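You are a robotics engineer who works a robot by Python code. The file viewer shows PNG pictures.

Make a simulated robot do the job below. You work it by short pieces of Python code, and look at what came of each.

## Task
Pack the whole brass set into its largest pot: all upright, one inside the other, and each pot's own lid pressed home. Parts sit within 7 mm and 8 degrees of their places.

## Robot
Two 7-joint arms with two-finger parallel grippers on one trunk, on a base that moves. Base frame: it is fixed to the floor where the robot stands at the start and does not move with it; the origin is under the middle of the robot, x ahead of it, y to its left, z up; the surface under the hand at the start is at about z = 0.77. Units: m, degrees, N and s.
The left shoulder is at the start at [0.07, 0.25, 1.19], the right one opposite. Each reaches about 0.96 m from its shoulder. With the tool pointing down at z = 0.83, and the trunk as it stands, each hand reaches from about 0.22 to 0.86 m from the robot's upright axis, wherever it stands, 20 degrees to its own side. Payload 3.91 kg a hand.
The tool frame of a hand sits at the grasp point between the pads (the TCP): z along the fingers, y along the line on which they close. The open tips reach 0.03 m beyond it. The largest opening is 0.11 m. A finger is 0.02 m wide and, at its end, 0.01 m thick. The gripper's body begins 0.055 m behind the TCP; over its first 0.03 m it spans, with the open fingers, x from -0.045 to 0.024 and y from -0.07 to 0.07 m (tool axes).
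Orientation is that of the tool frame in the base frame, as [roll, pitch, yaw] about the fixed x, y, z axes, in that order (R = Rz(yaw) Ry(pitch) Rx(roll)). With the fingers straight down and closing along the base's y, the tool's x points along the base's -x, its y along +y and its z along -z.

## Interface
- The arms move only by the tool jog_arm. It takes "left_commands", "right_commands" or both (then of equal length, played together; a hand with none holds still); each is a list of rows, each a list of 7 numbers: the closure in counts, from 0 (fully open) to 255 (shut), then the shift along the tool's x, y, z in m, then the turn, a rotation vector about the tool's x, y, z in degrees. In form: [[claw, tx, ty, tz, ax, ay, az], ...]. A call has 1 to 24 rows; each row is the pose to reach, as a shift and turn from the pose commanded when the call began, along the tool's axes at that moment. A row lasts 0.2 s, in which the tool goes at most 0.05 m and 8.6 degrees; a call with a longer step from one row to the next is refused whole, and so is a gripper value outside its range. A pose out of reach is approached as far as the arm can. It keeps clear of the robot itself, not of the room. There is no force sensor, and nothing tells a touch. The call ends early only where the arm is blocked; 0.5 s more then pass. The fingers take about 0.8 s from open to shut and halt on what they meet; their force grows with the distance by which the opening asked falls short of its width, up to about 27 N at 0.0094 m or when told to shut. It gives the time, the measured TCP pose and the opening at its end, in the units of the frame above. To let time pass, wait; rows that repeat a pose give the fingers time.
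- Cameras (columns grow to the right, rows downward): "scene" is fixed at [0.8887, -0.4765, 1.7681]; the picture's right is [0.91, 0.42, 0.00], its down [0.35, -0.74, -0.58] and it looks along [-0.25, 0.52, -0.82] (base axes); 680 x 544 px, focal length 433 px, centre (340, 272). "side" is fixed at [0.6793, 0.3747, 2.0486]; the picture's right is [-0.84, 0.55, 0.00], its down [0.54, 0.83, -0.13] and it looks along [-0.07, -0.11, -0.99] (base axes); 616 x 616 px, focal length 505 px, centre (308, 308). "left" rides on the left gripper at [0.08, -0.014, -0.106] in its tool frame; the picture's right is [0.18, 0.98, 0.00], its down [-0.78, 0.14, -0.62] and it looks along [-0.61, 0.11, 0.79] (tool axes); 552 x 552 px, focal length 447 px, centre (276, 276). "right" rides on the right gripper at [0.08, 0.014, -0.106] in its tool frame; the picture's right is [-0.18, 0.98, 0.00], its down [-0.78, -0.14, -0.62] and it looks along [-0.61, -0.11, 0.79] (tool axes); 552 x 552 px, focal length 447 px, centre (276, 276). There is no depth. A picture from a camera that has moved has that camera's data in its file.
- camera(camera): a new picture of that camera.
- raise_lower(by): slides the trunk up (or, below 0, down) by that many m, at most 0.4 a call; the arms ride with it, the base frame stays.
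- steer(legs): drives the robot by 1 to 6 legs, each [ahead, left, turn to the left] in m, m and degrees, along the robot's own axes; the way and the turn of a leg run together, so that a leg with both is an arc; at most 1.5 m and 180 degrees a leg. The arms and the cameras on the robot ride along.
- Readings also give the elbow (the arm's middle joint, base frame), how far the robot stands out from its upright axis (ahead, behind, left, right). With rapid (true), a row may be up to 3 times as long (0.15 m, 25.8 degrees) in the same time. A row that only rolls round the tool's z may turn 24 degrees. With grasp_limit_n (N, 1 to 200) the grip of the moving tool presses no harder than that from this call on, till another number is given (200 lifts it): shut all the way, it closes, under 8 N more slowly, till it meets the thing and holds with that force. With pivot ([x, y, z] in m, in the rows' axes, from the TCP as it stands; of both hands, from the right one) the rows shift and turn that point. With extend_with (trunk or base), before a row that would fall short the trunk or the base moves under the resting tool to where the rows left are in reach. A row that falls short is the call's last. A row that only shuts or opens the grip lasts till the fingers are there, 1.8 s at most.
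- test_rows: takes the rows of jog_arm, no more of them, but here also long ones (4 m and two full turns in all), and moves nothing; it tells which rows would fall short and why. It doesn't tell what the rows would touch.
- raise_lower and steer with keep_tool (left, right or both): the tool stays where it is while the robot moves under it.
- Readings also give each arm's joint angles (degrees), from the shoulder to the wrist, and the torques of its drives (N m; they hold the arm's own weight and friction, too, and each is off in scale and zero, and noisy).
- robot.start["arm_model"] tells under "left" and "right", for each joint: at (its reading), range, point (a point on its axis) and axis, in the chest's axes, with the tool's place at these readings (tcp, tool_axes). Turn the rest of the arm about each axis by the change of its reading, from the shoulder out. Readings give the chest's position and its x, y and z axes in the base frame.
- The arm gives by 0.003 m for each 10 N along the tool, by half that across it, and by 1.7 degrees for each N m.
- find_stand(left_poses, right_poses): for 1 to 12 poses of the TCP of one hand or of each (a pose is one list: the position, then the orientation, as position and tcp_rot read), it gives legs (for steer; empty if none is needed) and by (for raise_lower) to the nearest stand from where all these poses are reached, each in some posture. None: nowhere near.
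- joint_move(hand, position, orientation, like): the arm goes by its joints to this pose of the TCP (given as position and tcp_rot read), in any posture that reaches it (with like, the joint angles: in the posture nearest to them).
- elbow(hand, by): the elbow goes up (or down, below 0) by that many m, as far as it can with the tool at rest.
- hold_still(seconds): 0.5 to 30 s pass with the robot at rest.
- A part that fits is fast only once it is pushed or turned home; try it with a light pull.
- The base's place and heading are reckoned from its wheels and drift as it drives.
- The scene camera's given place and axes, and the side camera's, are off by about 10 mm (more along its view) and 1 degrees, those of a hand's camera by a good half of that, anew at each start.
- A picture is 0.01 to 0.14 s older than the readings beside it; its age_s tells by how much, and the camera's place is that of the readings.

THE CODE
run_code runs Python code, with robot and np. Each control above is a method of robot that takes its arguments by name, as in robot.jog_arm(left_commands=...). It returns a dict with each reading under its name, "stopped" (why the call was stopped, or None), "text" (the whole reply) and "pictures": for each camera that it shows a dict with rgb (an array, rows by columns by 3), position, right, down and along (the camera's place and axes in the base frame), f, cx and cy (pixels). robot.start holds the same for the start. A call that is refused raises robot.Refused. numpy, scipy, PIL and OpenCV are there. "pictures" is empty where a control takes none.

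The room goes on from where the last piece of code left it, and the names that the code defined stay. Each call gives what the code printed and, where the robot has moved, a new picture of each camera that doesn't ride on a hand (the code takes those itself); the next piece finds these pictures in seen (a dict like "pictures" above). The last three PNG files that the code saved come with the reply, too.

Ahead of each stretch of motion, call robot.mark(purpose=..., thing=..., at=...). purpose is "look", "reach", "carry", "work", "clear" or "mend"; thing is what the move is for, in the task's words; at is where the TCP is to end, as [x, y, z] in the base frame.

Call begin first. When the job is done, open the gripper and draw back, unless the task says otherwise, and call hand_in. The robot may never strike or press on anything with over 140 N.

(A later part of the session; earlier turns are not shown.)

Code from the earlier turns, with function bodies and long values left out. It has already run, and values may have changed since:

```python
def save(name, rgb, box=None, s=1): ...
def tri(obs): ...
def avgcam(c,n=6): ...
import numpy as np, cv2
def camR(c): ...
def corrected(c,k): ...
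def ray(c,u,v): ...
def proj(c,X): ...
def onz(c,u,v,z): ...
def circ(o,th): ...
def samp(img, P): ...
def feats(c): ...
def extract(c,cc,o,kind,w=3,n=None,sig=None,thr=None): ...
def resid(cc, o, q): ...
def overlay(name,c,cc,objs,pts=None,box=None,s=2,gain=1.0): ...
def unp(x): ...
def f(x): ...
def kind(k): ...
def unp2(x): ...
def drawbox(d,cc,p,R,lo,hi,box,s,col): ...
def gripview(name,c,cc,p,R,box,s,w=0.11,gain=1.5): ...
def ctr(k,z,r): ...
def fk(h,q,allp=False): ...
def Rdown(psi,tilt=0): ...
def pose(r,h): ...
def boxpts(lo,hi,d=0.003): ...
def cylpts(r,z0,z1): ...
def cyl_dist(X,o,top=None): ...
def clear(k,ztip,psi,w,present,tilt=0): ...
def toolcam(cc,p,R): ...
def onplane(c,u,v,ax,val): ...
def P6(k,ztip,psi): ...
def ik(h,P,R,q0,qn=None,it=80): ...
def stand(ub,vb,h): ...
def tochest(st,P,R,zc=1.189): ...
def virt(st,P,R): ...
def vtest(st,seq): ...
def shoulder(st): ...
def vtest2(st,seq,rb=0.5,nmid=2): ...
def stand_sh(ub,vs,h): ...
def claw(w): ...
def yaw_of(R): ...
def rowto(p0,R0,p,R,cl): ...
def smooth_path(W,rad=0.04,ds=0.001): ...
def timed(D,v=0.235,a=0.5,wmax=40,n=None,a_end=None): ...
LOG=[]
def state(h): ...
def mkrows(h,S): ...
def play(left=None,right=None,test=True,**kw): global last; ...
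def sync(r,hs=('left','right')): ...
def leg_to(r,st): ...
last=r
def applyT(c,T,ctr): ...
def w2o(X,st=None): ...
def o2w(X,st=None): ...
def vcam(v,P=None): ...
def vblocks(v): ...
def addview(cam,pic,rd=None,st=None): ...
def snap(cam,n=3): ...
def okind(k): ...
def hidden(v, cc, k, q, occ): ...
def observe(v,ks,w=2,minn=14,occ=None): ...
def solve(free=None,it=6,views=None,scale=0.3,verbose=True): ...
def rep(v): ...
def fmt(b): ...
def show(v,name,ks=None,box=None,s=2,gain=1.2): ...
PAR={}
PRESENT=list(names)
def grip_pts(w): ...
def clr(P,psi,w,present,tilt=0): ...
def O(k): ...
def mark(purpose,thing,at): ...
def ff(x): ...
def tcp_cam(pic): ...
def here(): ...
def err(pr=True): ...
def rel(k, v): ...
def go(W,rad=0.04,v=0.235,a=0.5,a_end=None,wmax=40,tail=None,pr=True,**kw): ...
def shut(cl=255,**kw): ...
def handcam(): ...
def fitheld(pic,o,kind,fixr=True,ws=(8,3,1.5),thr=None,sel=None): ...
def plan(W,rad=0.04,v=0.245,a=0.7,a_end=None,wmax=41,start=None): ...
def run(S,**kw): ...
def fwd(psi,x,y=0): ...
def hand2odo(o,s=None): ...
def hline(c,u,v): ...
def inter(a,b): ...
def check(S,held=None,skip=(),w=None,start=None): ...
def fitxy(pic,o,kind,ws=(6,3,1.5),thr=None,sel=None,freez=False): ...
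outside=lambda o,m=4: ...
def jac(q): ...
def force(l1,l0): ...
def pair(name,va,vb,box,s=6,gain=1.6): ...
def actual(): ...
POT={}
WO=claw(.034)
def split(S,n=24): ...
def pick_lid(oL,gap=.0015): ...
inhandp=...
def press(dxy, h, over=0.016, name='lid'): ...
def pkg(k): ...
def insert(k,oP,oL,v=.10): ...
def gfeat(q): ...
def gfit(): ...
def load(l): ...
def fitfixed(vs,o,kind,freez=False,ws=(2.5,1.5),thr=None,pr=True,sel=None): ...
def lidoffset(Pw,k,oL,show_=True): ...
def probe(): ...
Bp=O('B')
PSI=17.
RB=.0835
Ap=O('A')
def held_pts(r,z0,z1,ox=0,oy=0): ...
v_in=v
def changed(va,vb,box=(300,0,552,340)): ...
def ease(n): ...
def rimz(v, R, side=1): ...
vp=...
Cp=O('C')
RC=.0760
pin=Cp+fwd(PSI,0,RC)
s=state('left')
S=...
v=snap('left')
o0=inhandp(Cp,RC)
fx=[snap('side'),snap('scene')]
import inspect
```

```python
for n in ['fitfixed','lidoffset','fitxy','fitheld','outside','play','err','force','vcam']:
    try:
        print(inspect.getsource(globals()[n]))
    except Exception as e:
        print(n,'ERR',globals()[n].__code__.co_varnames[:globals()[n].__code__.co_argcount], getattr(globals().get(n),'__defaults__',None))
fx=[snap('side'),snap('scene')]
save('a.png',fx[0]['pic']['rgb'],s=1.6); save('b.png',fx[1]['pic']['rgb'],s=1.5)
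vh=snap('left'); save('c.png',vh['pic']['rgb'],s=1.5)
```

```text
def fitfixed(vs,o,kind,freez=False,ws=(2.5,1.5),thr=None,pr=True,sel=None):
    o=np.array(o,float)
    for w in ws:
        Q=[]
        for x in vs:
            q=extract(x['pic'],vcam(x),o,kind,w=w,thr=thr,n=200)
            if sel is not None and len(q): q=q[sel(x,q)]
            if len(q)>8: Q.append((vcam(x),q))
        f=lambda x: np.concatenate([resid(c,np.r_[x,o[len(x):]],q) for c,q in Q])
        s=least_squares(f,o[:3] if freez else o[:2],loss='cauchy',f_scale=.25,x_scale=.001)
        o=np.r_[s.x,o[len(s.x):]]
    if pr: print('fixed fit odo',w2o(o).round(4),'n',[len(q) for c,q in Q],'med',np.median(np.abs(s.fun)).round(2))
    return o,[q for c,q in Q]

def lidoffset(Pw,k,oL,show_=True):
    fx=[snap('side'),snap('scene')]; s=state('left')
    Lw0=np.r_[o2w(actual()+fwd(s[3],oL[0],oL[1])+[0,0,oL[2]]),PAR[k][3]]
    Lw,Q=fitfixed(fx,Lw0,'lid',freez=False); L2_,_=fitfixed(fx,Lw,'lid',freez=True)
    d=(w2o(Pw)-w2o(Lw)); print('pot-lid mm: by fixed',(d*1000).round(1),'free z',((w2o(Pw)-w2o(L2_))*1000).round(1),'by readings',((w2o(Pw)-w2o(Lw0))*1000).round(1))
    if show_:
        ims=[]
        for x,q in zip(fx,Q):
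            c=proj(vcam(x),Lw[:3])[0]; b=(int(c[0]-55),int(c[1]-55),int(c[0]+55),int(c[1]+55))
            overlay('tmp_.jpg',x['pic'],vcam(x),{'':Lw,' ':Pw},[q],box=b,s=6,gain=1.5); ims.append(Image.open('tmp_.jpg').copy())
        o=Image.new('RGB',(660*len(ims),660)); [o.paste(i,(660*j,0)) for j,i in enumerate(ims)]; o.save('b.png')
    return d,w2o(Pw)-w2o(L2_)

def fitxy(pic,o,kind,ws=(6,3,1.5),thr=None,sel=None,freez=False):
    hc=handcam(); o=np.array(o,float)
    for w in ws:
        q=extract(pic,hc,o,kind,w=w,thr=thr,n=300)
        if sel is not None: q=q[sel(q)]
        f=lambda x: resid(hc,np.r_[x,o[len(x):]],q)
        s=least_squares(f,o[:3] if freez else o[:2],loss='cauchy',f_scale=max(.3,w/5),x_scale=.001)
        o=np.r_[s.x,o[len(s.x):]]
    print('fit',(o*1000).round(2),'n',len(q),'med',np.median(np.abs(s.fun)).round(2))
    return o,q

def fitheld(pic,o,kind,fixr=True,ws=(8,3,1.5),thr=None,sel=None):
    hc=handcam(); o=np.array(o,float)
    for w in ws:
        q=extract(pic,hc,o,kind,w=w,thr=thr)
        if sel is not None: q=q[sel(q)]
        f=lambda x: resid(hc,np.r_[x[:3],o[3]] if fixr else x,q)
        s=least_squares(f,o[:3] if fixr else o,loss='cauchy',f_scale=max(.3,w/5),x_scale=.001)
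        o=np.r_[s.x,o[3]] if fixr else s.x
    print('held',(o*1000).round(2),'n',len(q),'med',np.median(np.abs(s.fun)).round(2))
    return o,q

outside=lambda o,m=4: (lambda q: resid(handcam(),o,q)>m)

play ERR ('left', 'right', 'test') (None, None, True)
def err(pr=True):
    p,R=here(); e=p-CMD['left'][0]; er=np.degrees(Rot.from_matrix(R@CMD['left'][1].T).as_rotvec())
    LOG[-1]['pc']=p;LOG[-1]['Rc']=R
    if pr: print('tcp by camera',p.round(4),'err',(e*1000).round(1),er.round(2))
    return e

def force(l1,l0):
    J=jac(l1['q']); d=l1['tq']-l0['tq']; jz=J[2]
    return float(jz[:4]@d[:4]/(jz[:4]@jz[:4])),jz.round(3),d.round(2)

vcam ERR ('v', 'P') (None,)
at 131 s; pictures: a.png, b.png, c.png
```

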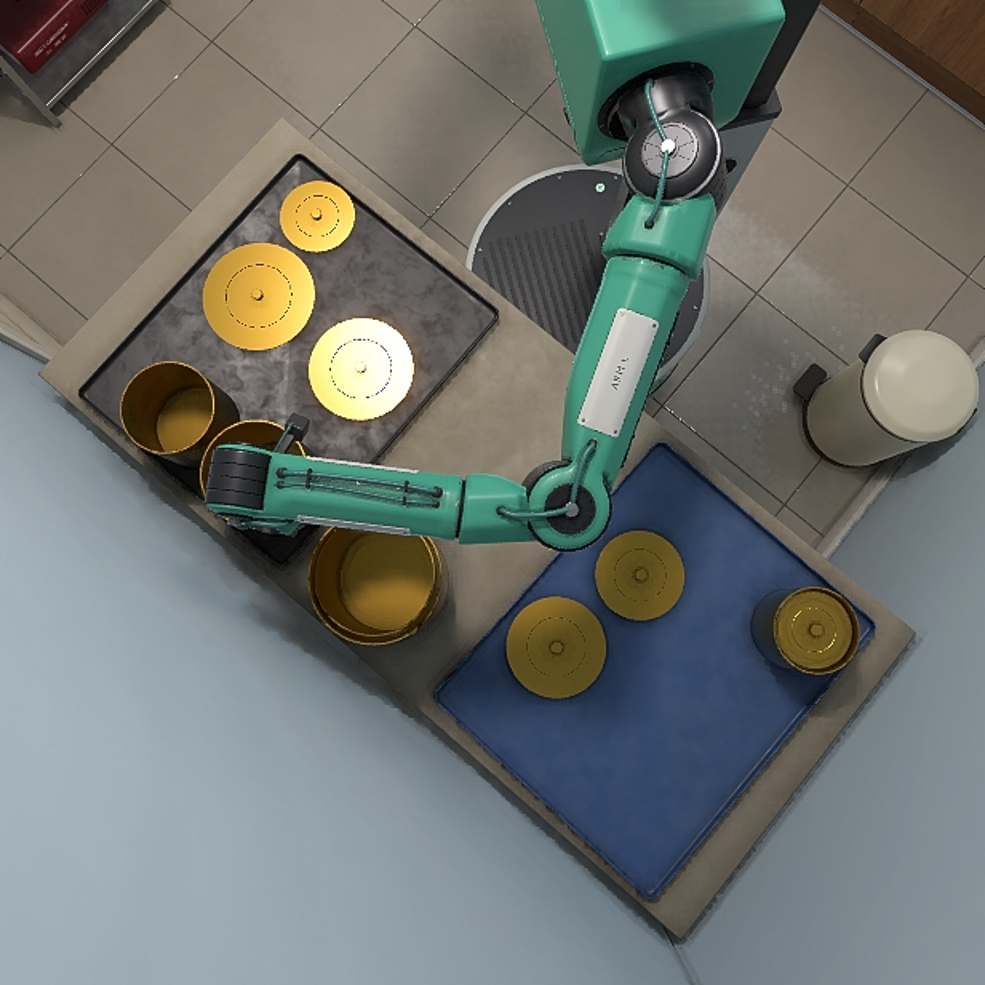

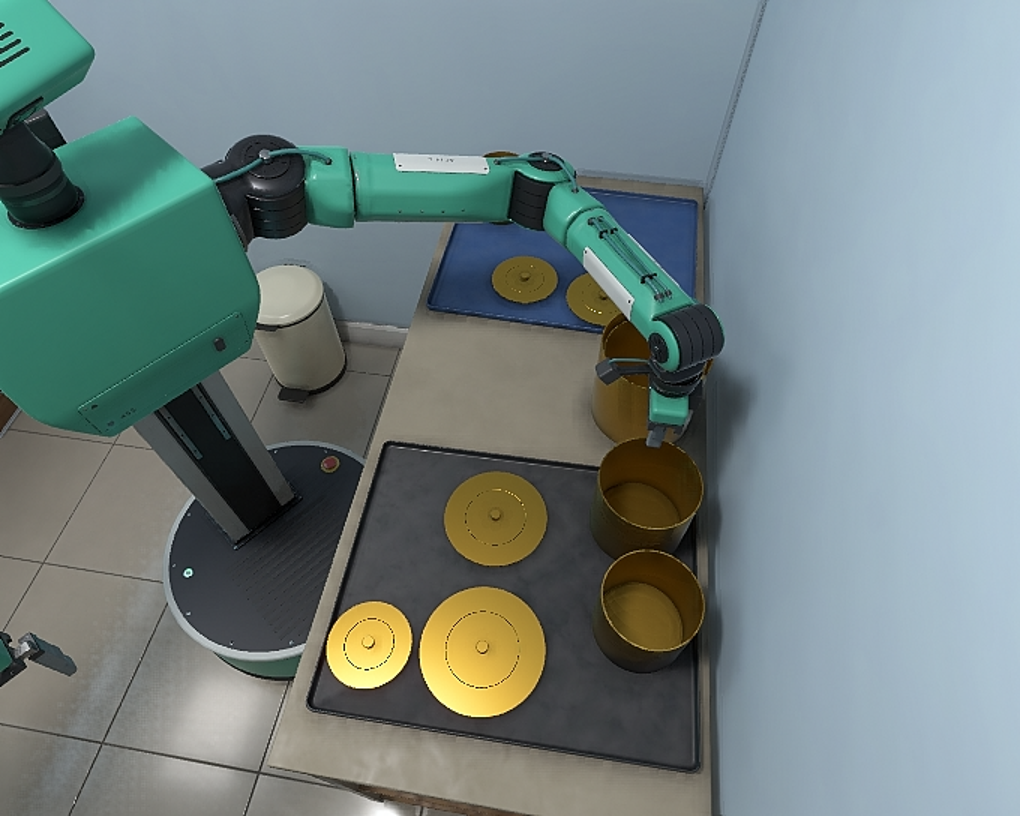

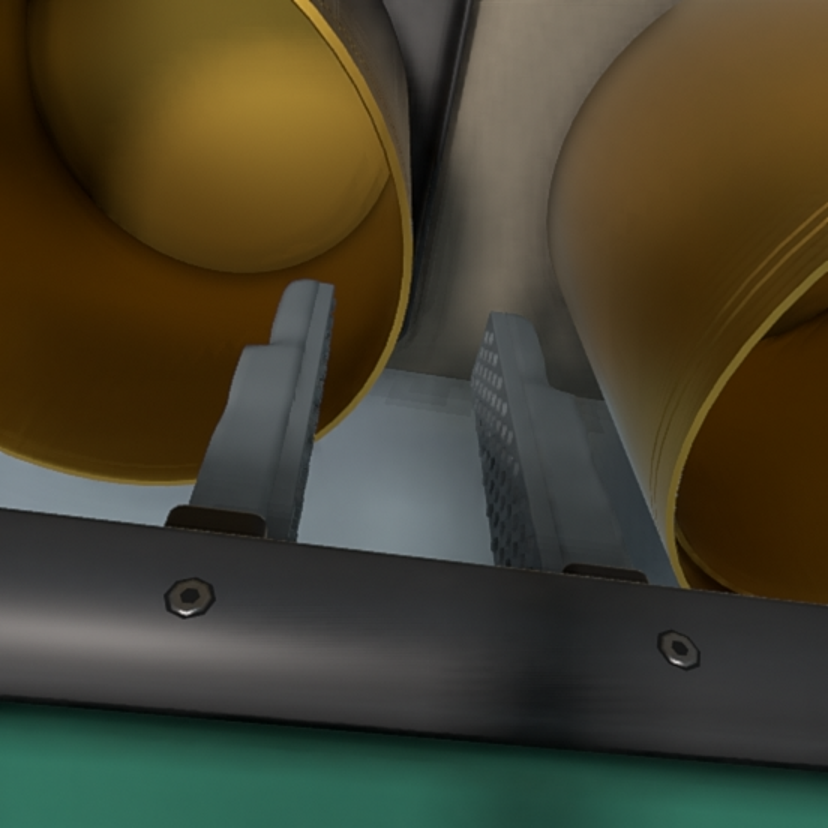

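```python
A0=np.r_[o2w([.792,.262,.9511]),PAR['A'][3]]
A1,QA=fitfixed(fx[:1],A0,'rim',ws=(2.0,1.2))
c=proj(vcam(fx[0]),A1[:3])[0]; b=(int(c[0]-55),int(c[1]-55),int(c[0]+55),int(c[1]+55))
B0=np.r_[o2w([.793,.258,.9366]),PAR['B'][3]]
B1,QB=fitfixed(fx[:1],B0,'rim',ws=(1.2,1.0))
overlay('a.png',fx[0]['pic'],vcam(fx[0]),{'':A1,' ':B1},[QA[0],QB[0]],box=b,s=9,gain=1.8)
save('b.png',np.clip(fx[0]['pic']['rgb']*1.8,0,255),box=b,s=9)
E1,QE=fitfixed(fx[:1],PAR['E'],'rim',ws=(2.0,1.2))
c=proj(vcam(fx[0]),E1[:3])[0]; b=(int(c[0]-45),int(c[1]-45),int(c[0]+45),int(c[1]+45))
overlay('c.png',fx[0]['pic'],vcam(fx[0]),{'':E1},[QE[0]],box=b,s=9,gain=1.8)
print(O('E'),O('A'))
```

```text
fixed fit odo [0.7925 0.2618 0.9511] n [139] med 0.1
fixed fit odo [0.7933 0.257  0.9366] n [94] med 0.14
fixed fit odo [0.3054 0.6659 0.8818] n [192] med 0.1
[0.30524604 0.66609325 0.88175131] [0.79063655 0.26824303 0.95106237]
at 131 s; pictures: a.png, b.png, c.png
```

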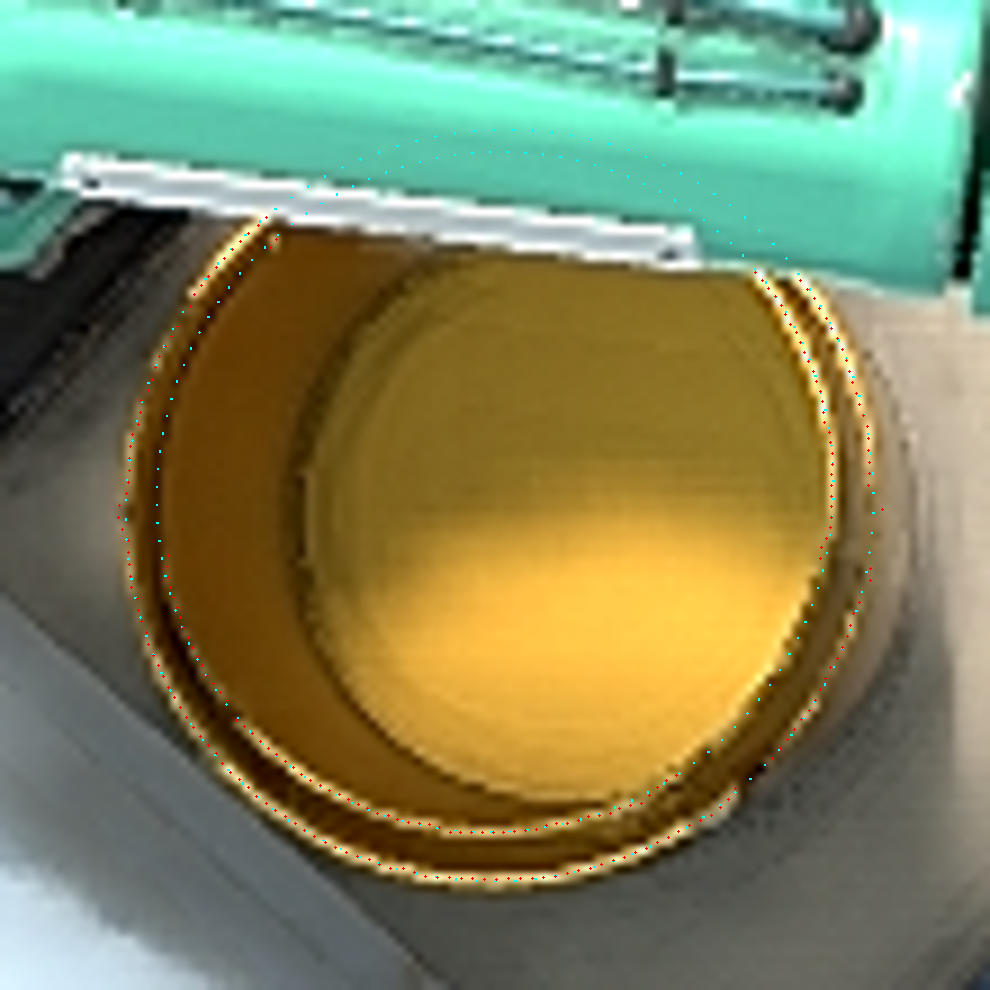

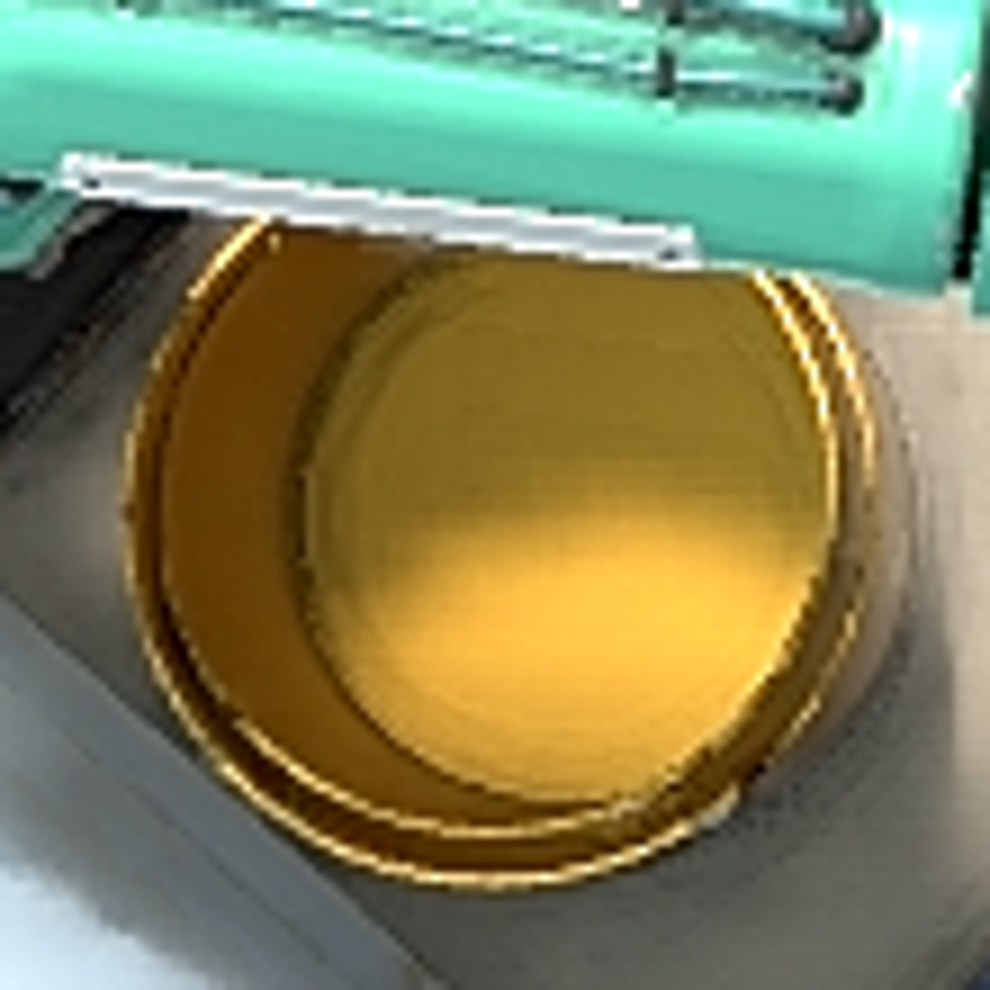

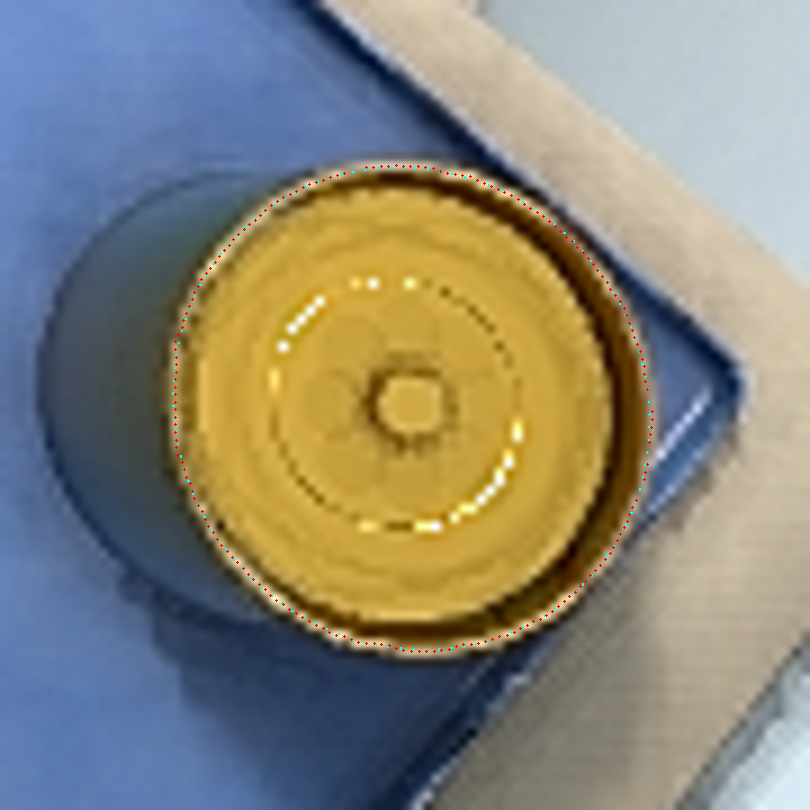

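```python
PAR['A']=A1; PAR['B']=B1; PAR['E']=E1
Ap=O('A'); Bp=O('B')
s=state('left')
mark('reach','third largest pot',pin)
S=plan([[pin[0],pin[1],pin[2],17,s[4]]],rad=.01,v=.10,a=.35,a_end=.12)
check(S,skip=('C',))
S=np.vstack([S,np.r_[S[-1][:4],255]])
run(S)
print(LOG[-1].keys(), LOG[-1].get('w'), load(LOG[-1]))
vC0=snap('left')
oC,q=fitheld(vC0['pic'],inhandp(Cp,RC),'rim',ws=(8,3,1.5))
overlay('a.png',vC0['pic'],handcam(),{'':oC},[q],s=1.5,gain=1.3)
```

```text
rows 5 clearance ['A 24 mm @5', 'back 68 mm @5', 'D 137 mm @5', 'L2 182 mm @5']
left t 133.1 rows 6 at [0.8414 0.1112 0.9193] err mm [0.1 1.2 0.3] deg [ 0.09 -0.29 -0.2 ] w 0.0021 
   q [65.4, 57.7, -66.0, 81.0, 76.6, -90.5, 56.0] tq [20.47, 6.72, 9.01, 3.55, 0.3, -0.08, -0.16] elbow [0.5375, 0.3282, 1.1107] chest [0.0887, -0.1305, 1.198]
tcp by camera [0.8418 0.1098 0.9187] err [ 0.5 -0.2 -0.4] [ 0.14 -0.28 -0.07]
dict_keys(['h', 'cmd', 'p', 'R', 'q', 'tq', 'w', 't', 'chest', 'pc', 'Rc']) 0.0021 -0.7
held [  1.45 -74.73  -2.31  76.  ] n 23 med 0.14
at 133 s; pictures: scene, side, a.png
```

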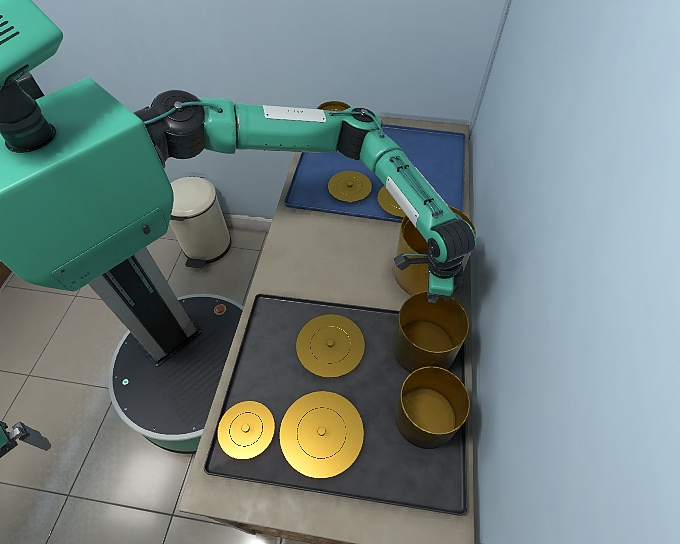

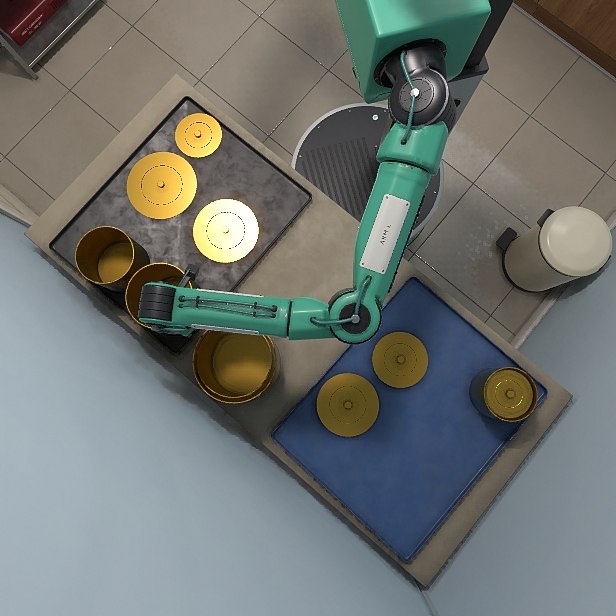

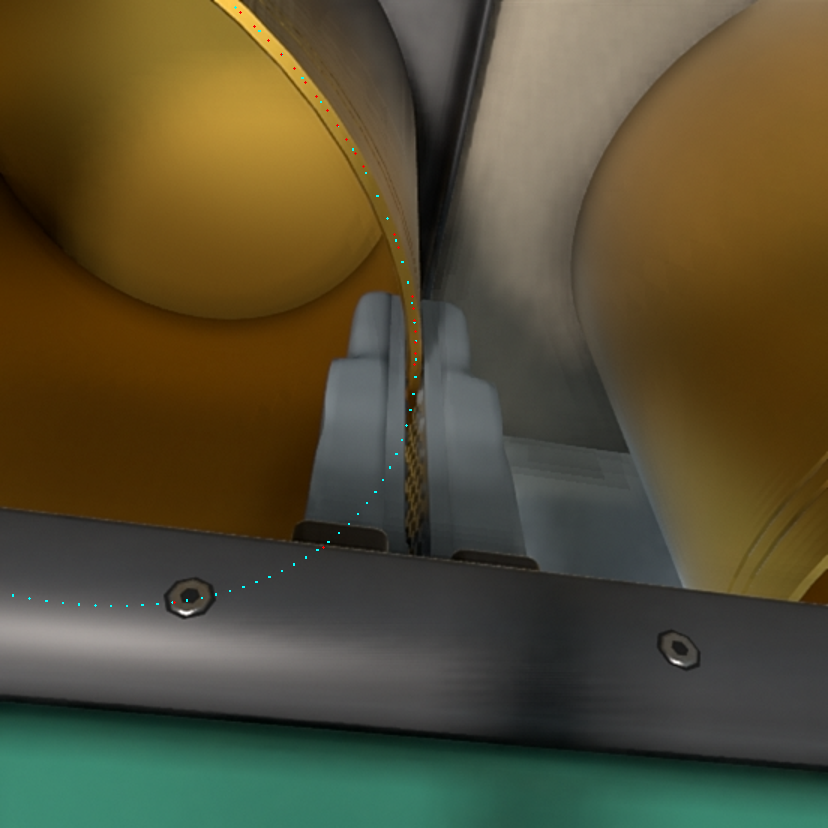

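```python
HC=(.0775,0,.1435,0,-.076)
X=held_pts(*HC); Xw=state('left')[:3]+X@Rdown(17).T; print('held centre',Xw.mean(0).round(3),Xw[:,2].min().round(3))
tgC=Bp+fwd(17,0,.076); zc=1.112
s=state('left')
S=plan([[s[0],s[1],zc+.012,17,255],[tgC[0],tgC[1],zc+.002,17,255]],rad=.06,v=.2,a=.45,a_end=.25)
print(S.round(3))
check(S,held=HC,skip=('C',),w=.003)
```

```text
held centre [0.864 0.037 0.847] 0.776
[[8.410e-01 1.100e-01 9.290e-01 1.700e+01 2.550e+02]
 [8.410e-01 1.100e-01 9.540e-01 1.700e+01 2.550e+02]
 [8.410e-01 1.100e-01 9.920e-01 1.700e+01 2.550e+02]
 [8.410e-01 1.100e-01 1.029e+00 1.700e+01 2.550e+02]
 [8.410e-01 1.100e-01 1.067e+00 1.700e+01 2.550e+02]
 [8.380e-01 1.200e-01 1.103e+00 1.700e+01 2.550e+02]
 [8.290e-01 1.500e-01 1.121e+00 1.700e+01 2.550e+02]
 [8.170e-01 1.860e-01 1.121e+00 1.700e+01 2.550e+02]
 [8.060e-01 2.220e-01 1.119e+00 1.700e+01 2.550e+02]
 [7.940e-01 2.570e-01 1.117e+00 1.700e+01 2.550e+02]
 [7.840e-01 2.880e-01 1.116e+00 1.700e+01 2.550e+02]
 [7.770e-01 3.100e-01 1.115e+00 1.700e+01 2.550e+02]
 [7.730e-01 3.240e-01 1.114e+00 1.700e+01 2.550e+02]
 [7.710e-01 3.300e-01 1.114e+00 1.700e+01 2.550e+02]]
rows 14 clearance ['A 19 mm @14', 'D 22 mm @1', 'back 59 mm @1', 'L2 68 mm @1']
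at 133 s; pictures: none, as the robot has not moved
```

```python
mark('carry','third largest pot',[tgC[0],tgC[1],.9685])
run(S); print('load',load(LOG[-1]))
vC1=snap('left'); fx=[snap('side'),snap('scene')]
pair('a.png',vC0,vC1,(100,0,400,400),s=2,gain=1.4)
save('b.png',np.clip(fx[1]['pic']['rgb']*1.5,0,255),box=(360,160,520,320),s=6)
save('c.png',np.clip(fx[0]['pic']['rgb']*1.5,0,255),box=(150,270,330,450),s=5)
```

```text
left t 136.4 rows 14 at [0.7699 0.3304 1.1117] err mm [-1.2  0.7 -2.3] deg [-0.07 -0.13  0.3 ] w 0.0021 
   q [77.5, 81.8, -59.7, 84.6, 86.3, -107.4, 37.7] tq [14.35, 4.25, 10.36, 2.49, 0.5, 0.24, -0.08] elbow [0.4296, 0.4356, 1.1962] chest [0.0897, -0.1288, 1.2004]
tcp by camera [0.771  0.3297 1.1115] err [-0.1  0.1 -2.5] [ 0.02 -0.08  0.31]
load 4.3
at 136 s; pictures: scene, side, a.png, b.png, c.png
```

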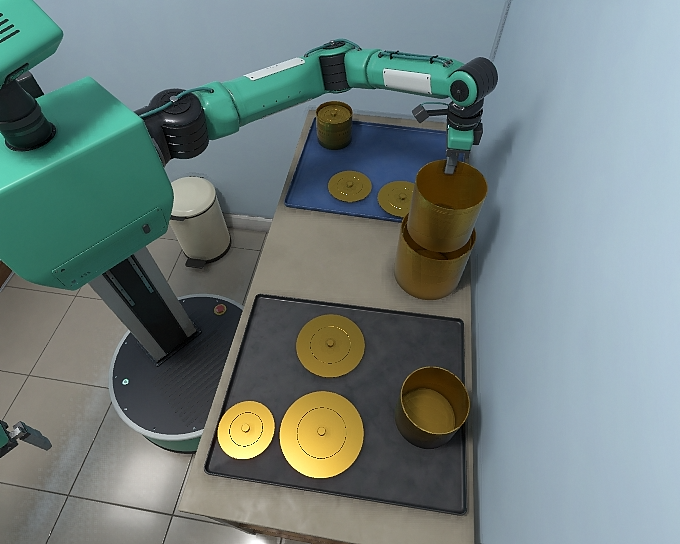

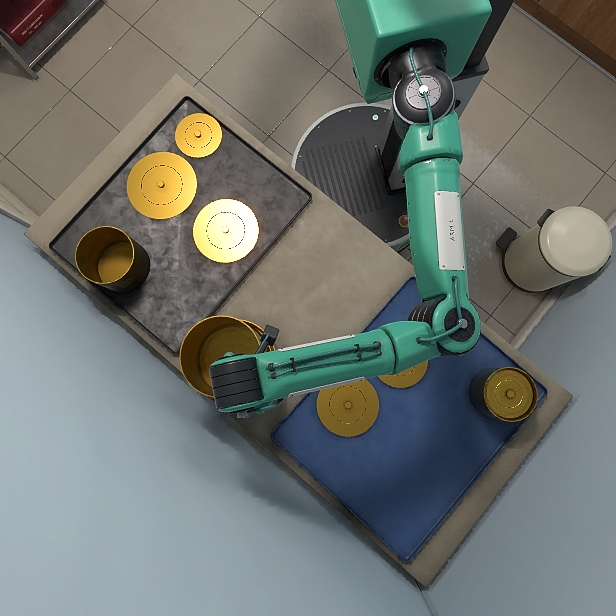

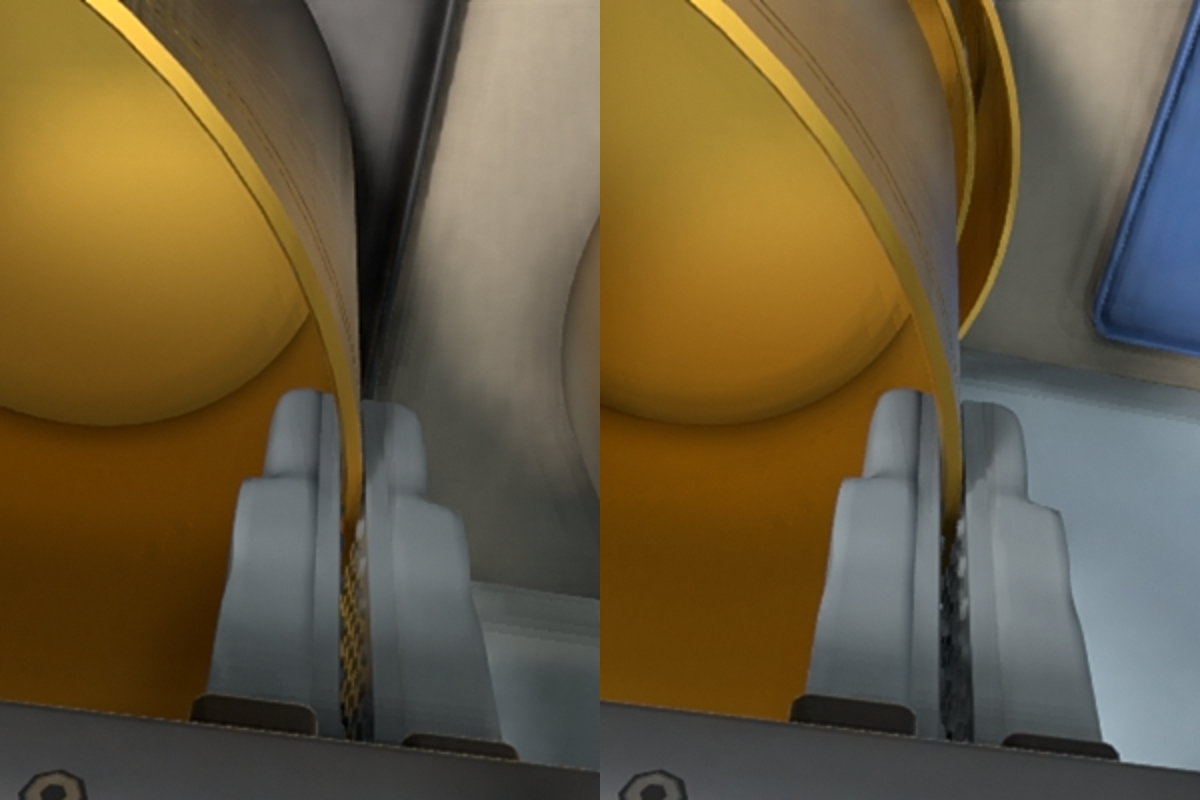

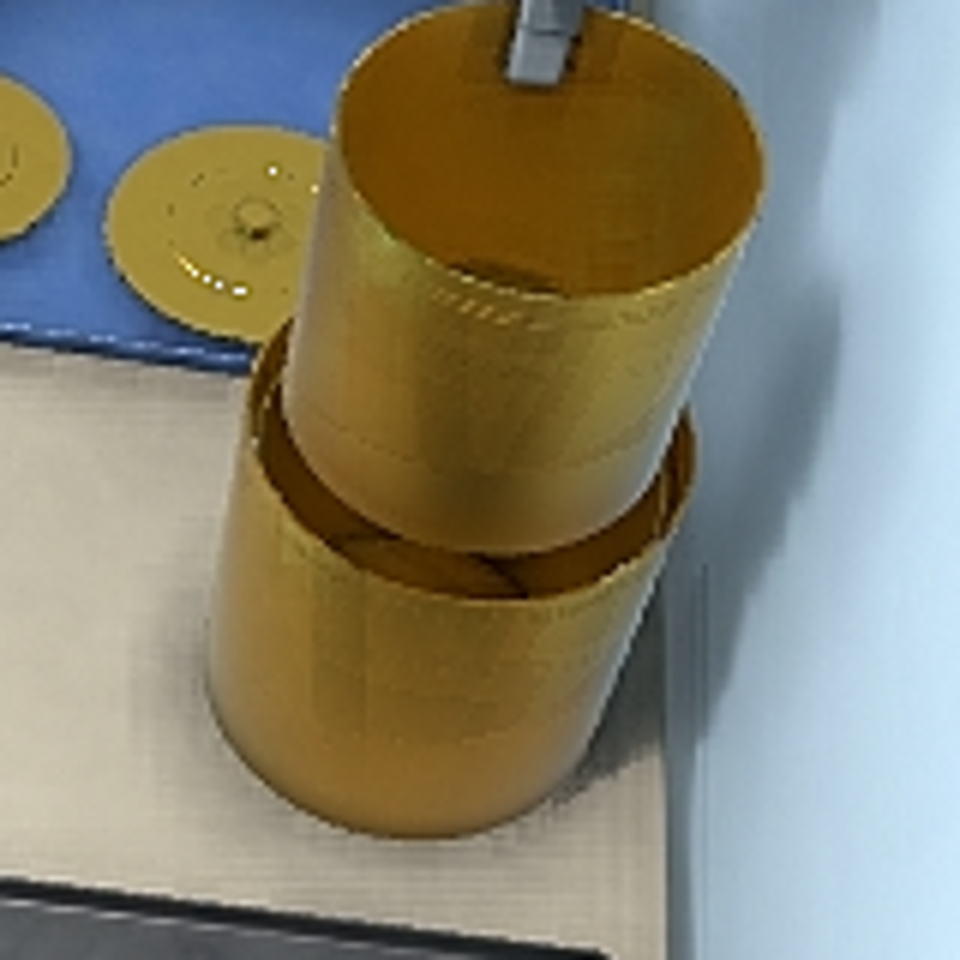

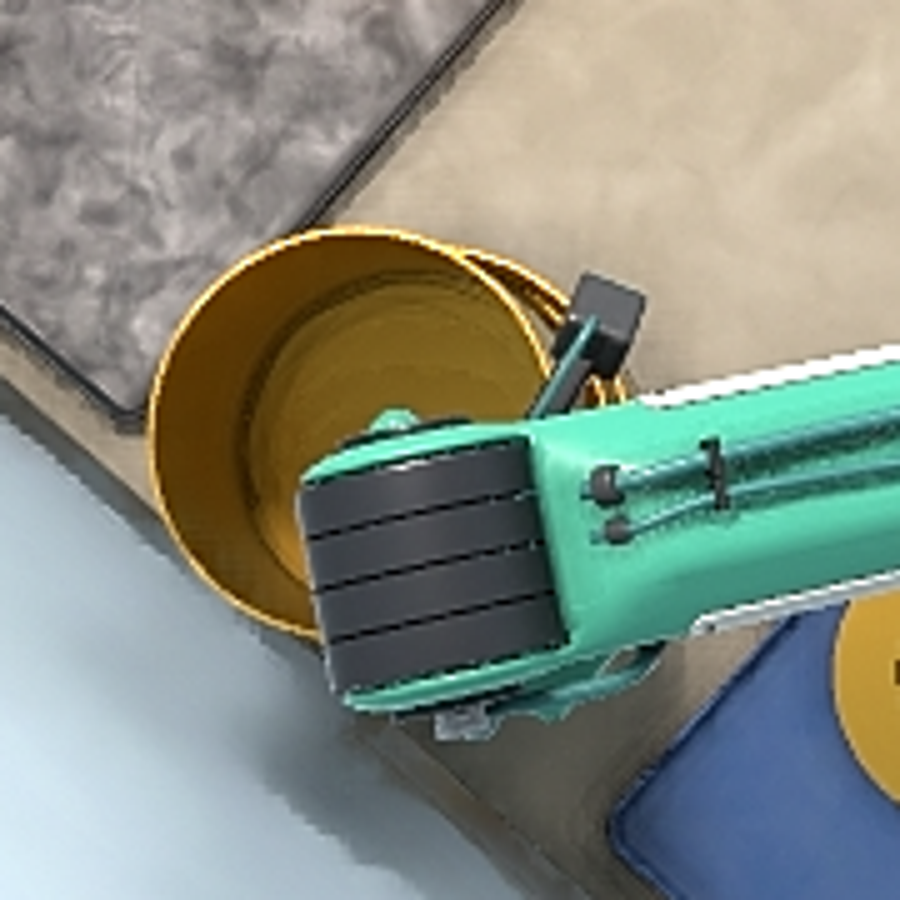

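```python
Cw0=np.r_[o2w(actual()+fwd(17,0,-.076)),RC]
Cw,Q=fitfixed(fx,Cw0,'rim',freez=True); Cw_,_=fitfixed(fx,Cw0,'rim',freez=False)
print('pred',w2o(Cw0),'B',Bp)
bot=np.r_[Cw[:2],Cw[2]-.1435,.0775]
x=fx[1]
overlay('a.png',x['pic'],vcam(x),{'':Cw,' ':bot,'  ':PAR['A']},[Q[1]],box=(380,150,500,270),s=8,gain=1.5)
hc=handcam()
oB=inhandp(Bp,RB); oA=inhandp(Ap,PAR['A'][3]); 
overlay('b.png',vC1['pic'],hc,{'':oB,' ':oA,'  ':np.r_[0,-.076,-.1435,.0775],'   ':np.r_[0,-.076,-.1405,.0746]},None,box=(100,0,400,300),s=3,gain=1.4)
print(oB)
```

```text
fixed fit odo [0.7931 0.2571 1.1116] n [138, 142] med 0.1
fixed fit odo [0.7931 0.2571 1.1116] n [138, 141] med 0.1
pred [0.7926459  0.25737453 1.11160451] B [0.79329465 0.25697415 0.93659999]
[ 0.00050335 -0.07657256 -0.17500452  0.0835    ]
at 136 s; pictures: a.png, b.png
```

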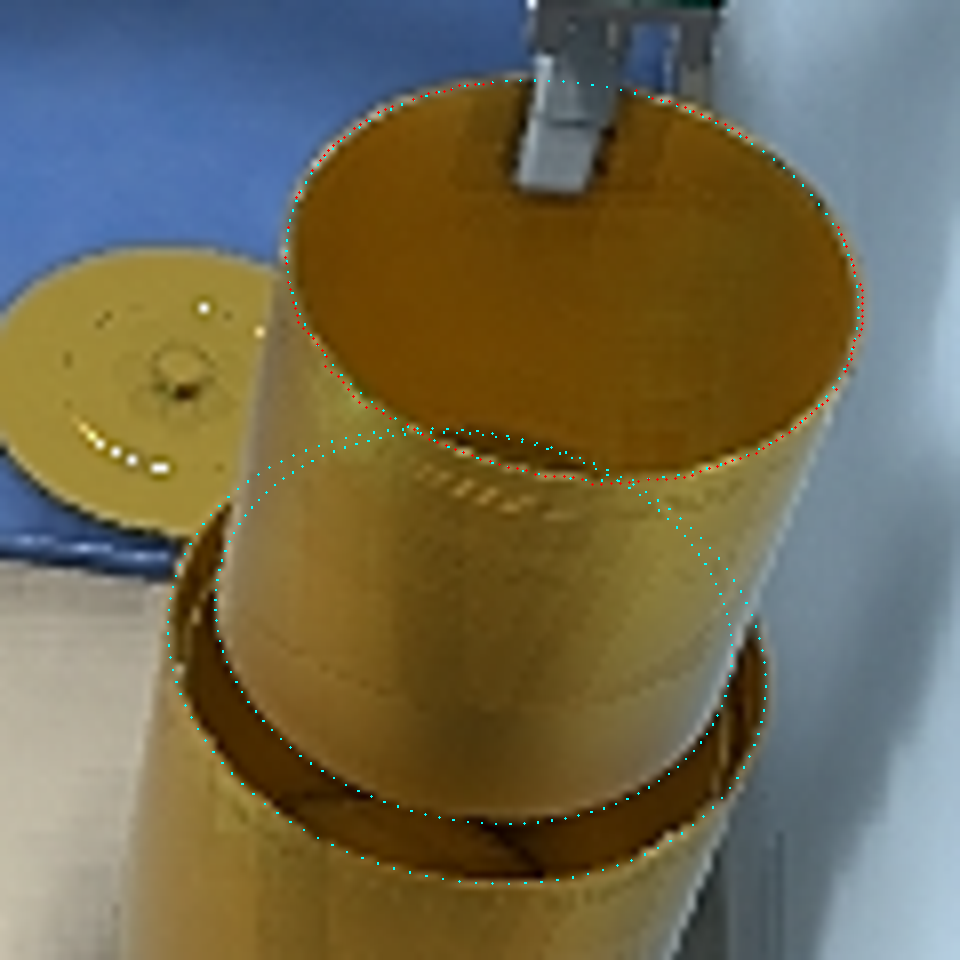

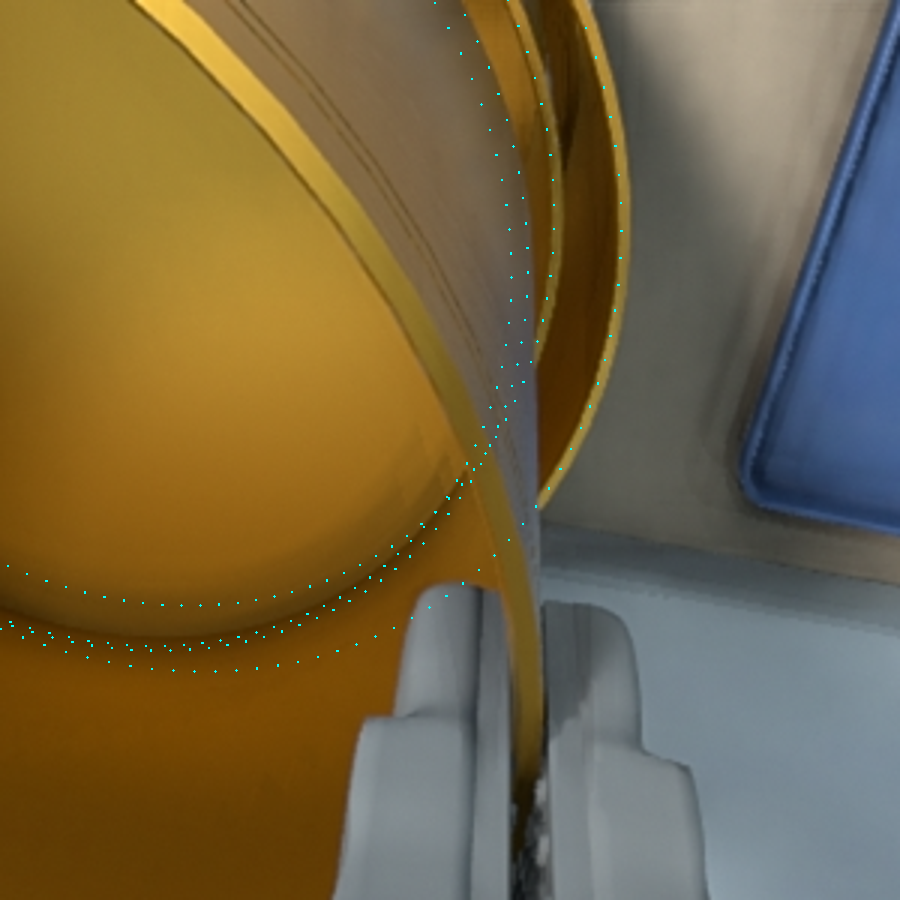

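```python
s=state('left'); d=Bp-w2o(Cw)
tg=np.r_[s[:2]+d[:2],.9695]
S=plan([[tg[0],tg[1],1.06,17,255],[*tg,17,255]],rad=.01,v=.10,a=.3,a_end=.12)
check(S,w=.003,skip=('C',))
run(S); print('load',load(LOG[-1]), 'tip above B rim mm',(actual()[2]-.03-Bp[2])*1000)
vC2=snap('left'); fx=[snap('side'),snap('scene')]
pair('a.png',vC1,vC2,(100,0,400,400),s=2,gain=1.4)
save('b.png',np.clip(fx[1]['pic']['rgb']*1.5,0,255),box=(370,170,500,310),s=7)
```

```text
rows 10 clearance ['A -12 mm @10', 'back 71 mm @10', 'L3 199 mm @10', 'L4 301 mm @10']
left t 139.5 rows 10 at [0.7705 0.3287 0.9687] err mm [-0.7 -0.8 -0.8] deg [ 0.32 -0.01  0.2 ] w 0.0021 
   q [63.2, 83.6, -65.6, 86.4, 87.0, -87.5, 38.1] tq [13.86, 11.34, 10.58, 1.85, 0.34, 0.29, -0.02] elbow [0.416, 0.4425, 1.1794] chest [0.0896, -0.1287, 1.2004]
tcp by camera [0.7713 0.3272 0.9679] err [ 0.  -2.3 -1.6] [0.2  0.05 0.09]
load 4.4 tip above B rim mm 1.6837402691531889
at 139 s; pictures: scene, side, a.png, b.png
```

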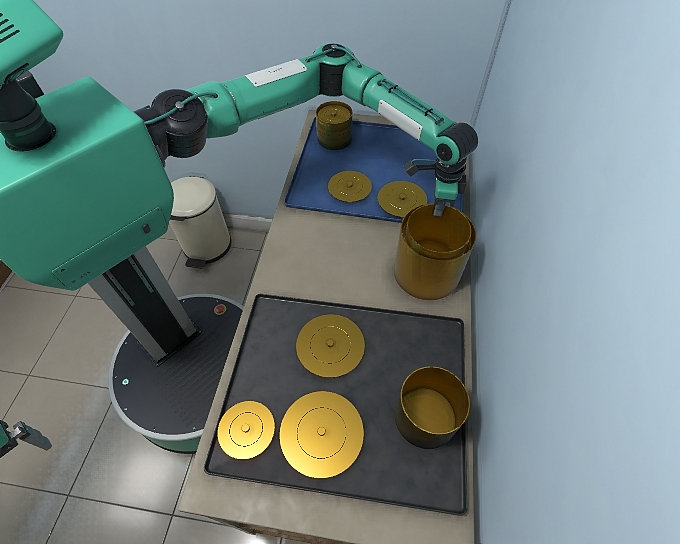

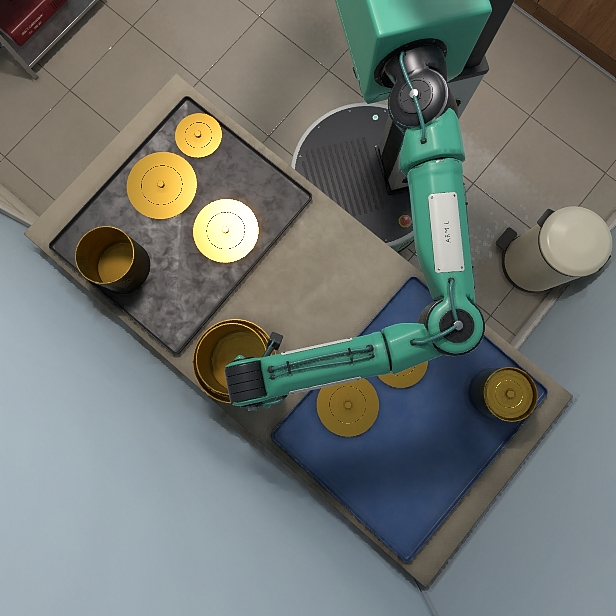

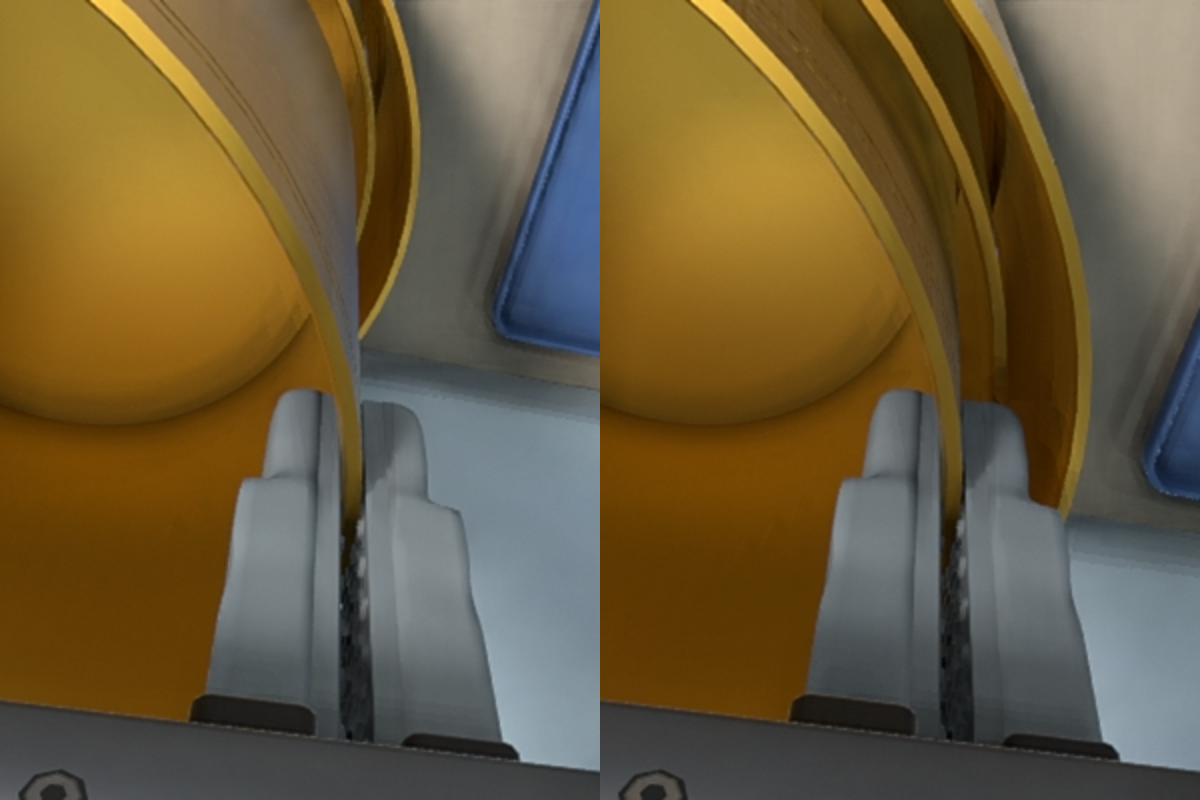

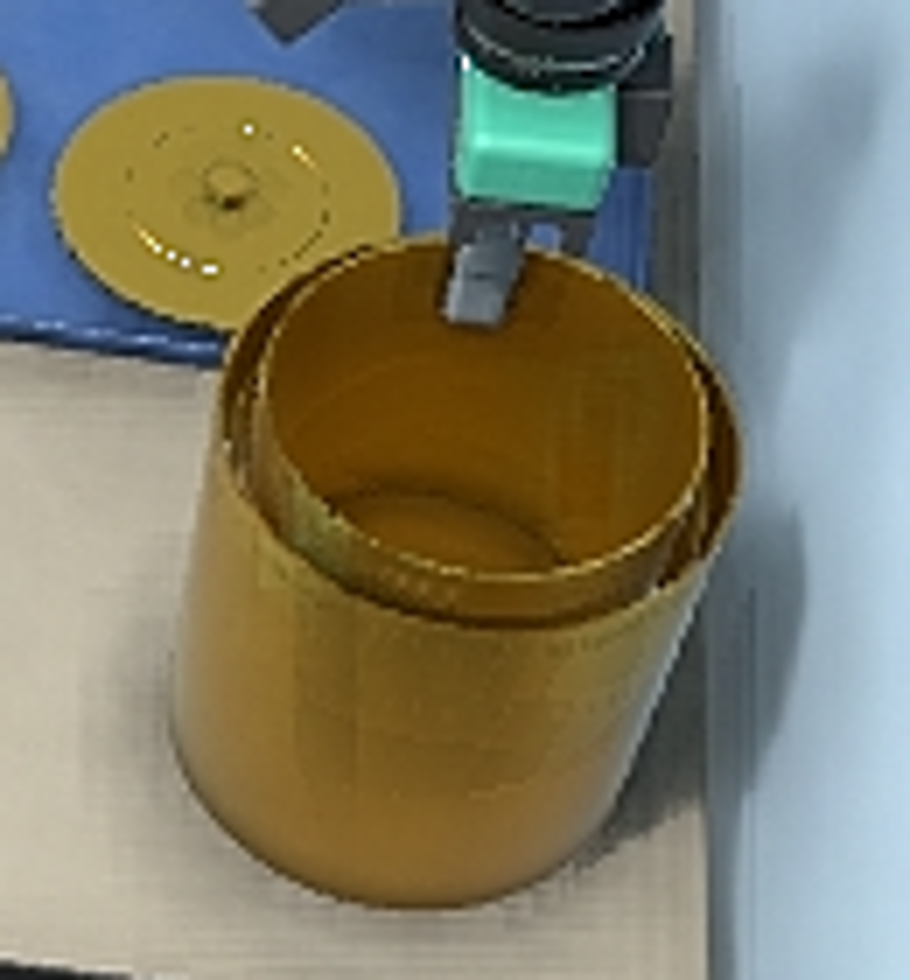

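```python
mark('carry','third largest pot',state('left'))
vC3=ease(3.8); print('w',LOG[-1]['w'],'load',load(LOG[-1]),changed(vC2,vC3,(100,0,400,400)))
pair('a.png',vC2,vC3,(100,0,400,400),s=2,gain=1.4)
x=snap('scene'); save('b.png',np.clip(x['pic']['rgb']*1.5,0,255),box=(370,170,500,310),s=7)
```

```text
left t 140.4 rows 1 at [0.7717 0.3273 0.9688] err mm [ 0.5 -2.2 -0.7] deg [-0.29 -0.09  0.1 ] w 0.0045 
   q [63.1, 83.6, -65.6, 86.1, 87.4, -87.2, 37.7] tq [13.1, 11.45, 10.09, 1.13, 0.03, -0.06, -0.04] elbow [0.416, 0.4425, 1.1794] chest [0.0895, -0.1288, 1.2004]
w 0.0045 load 3.0 0.0817536253489258
at 140 s; pictures: scene, side, a.png, b.png
```

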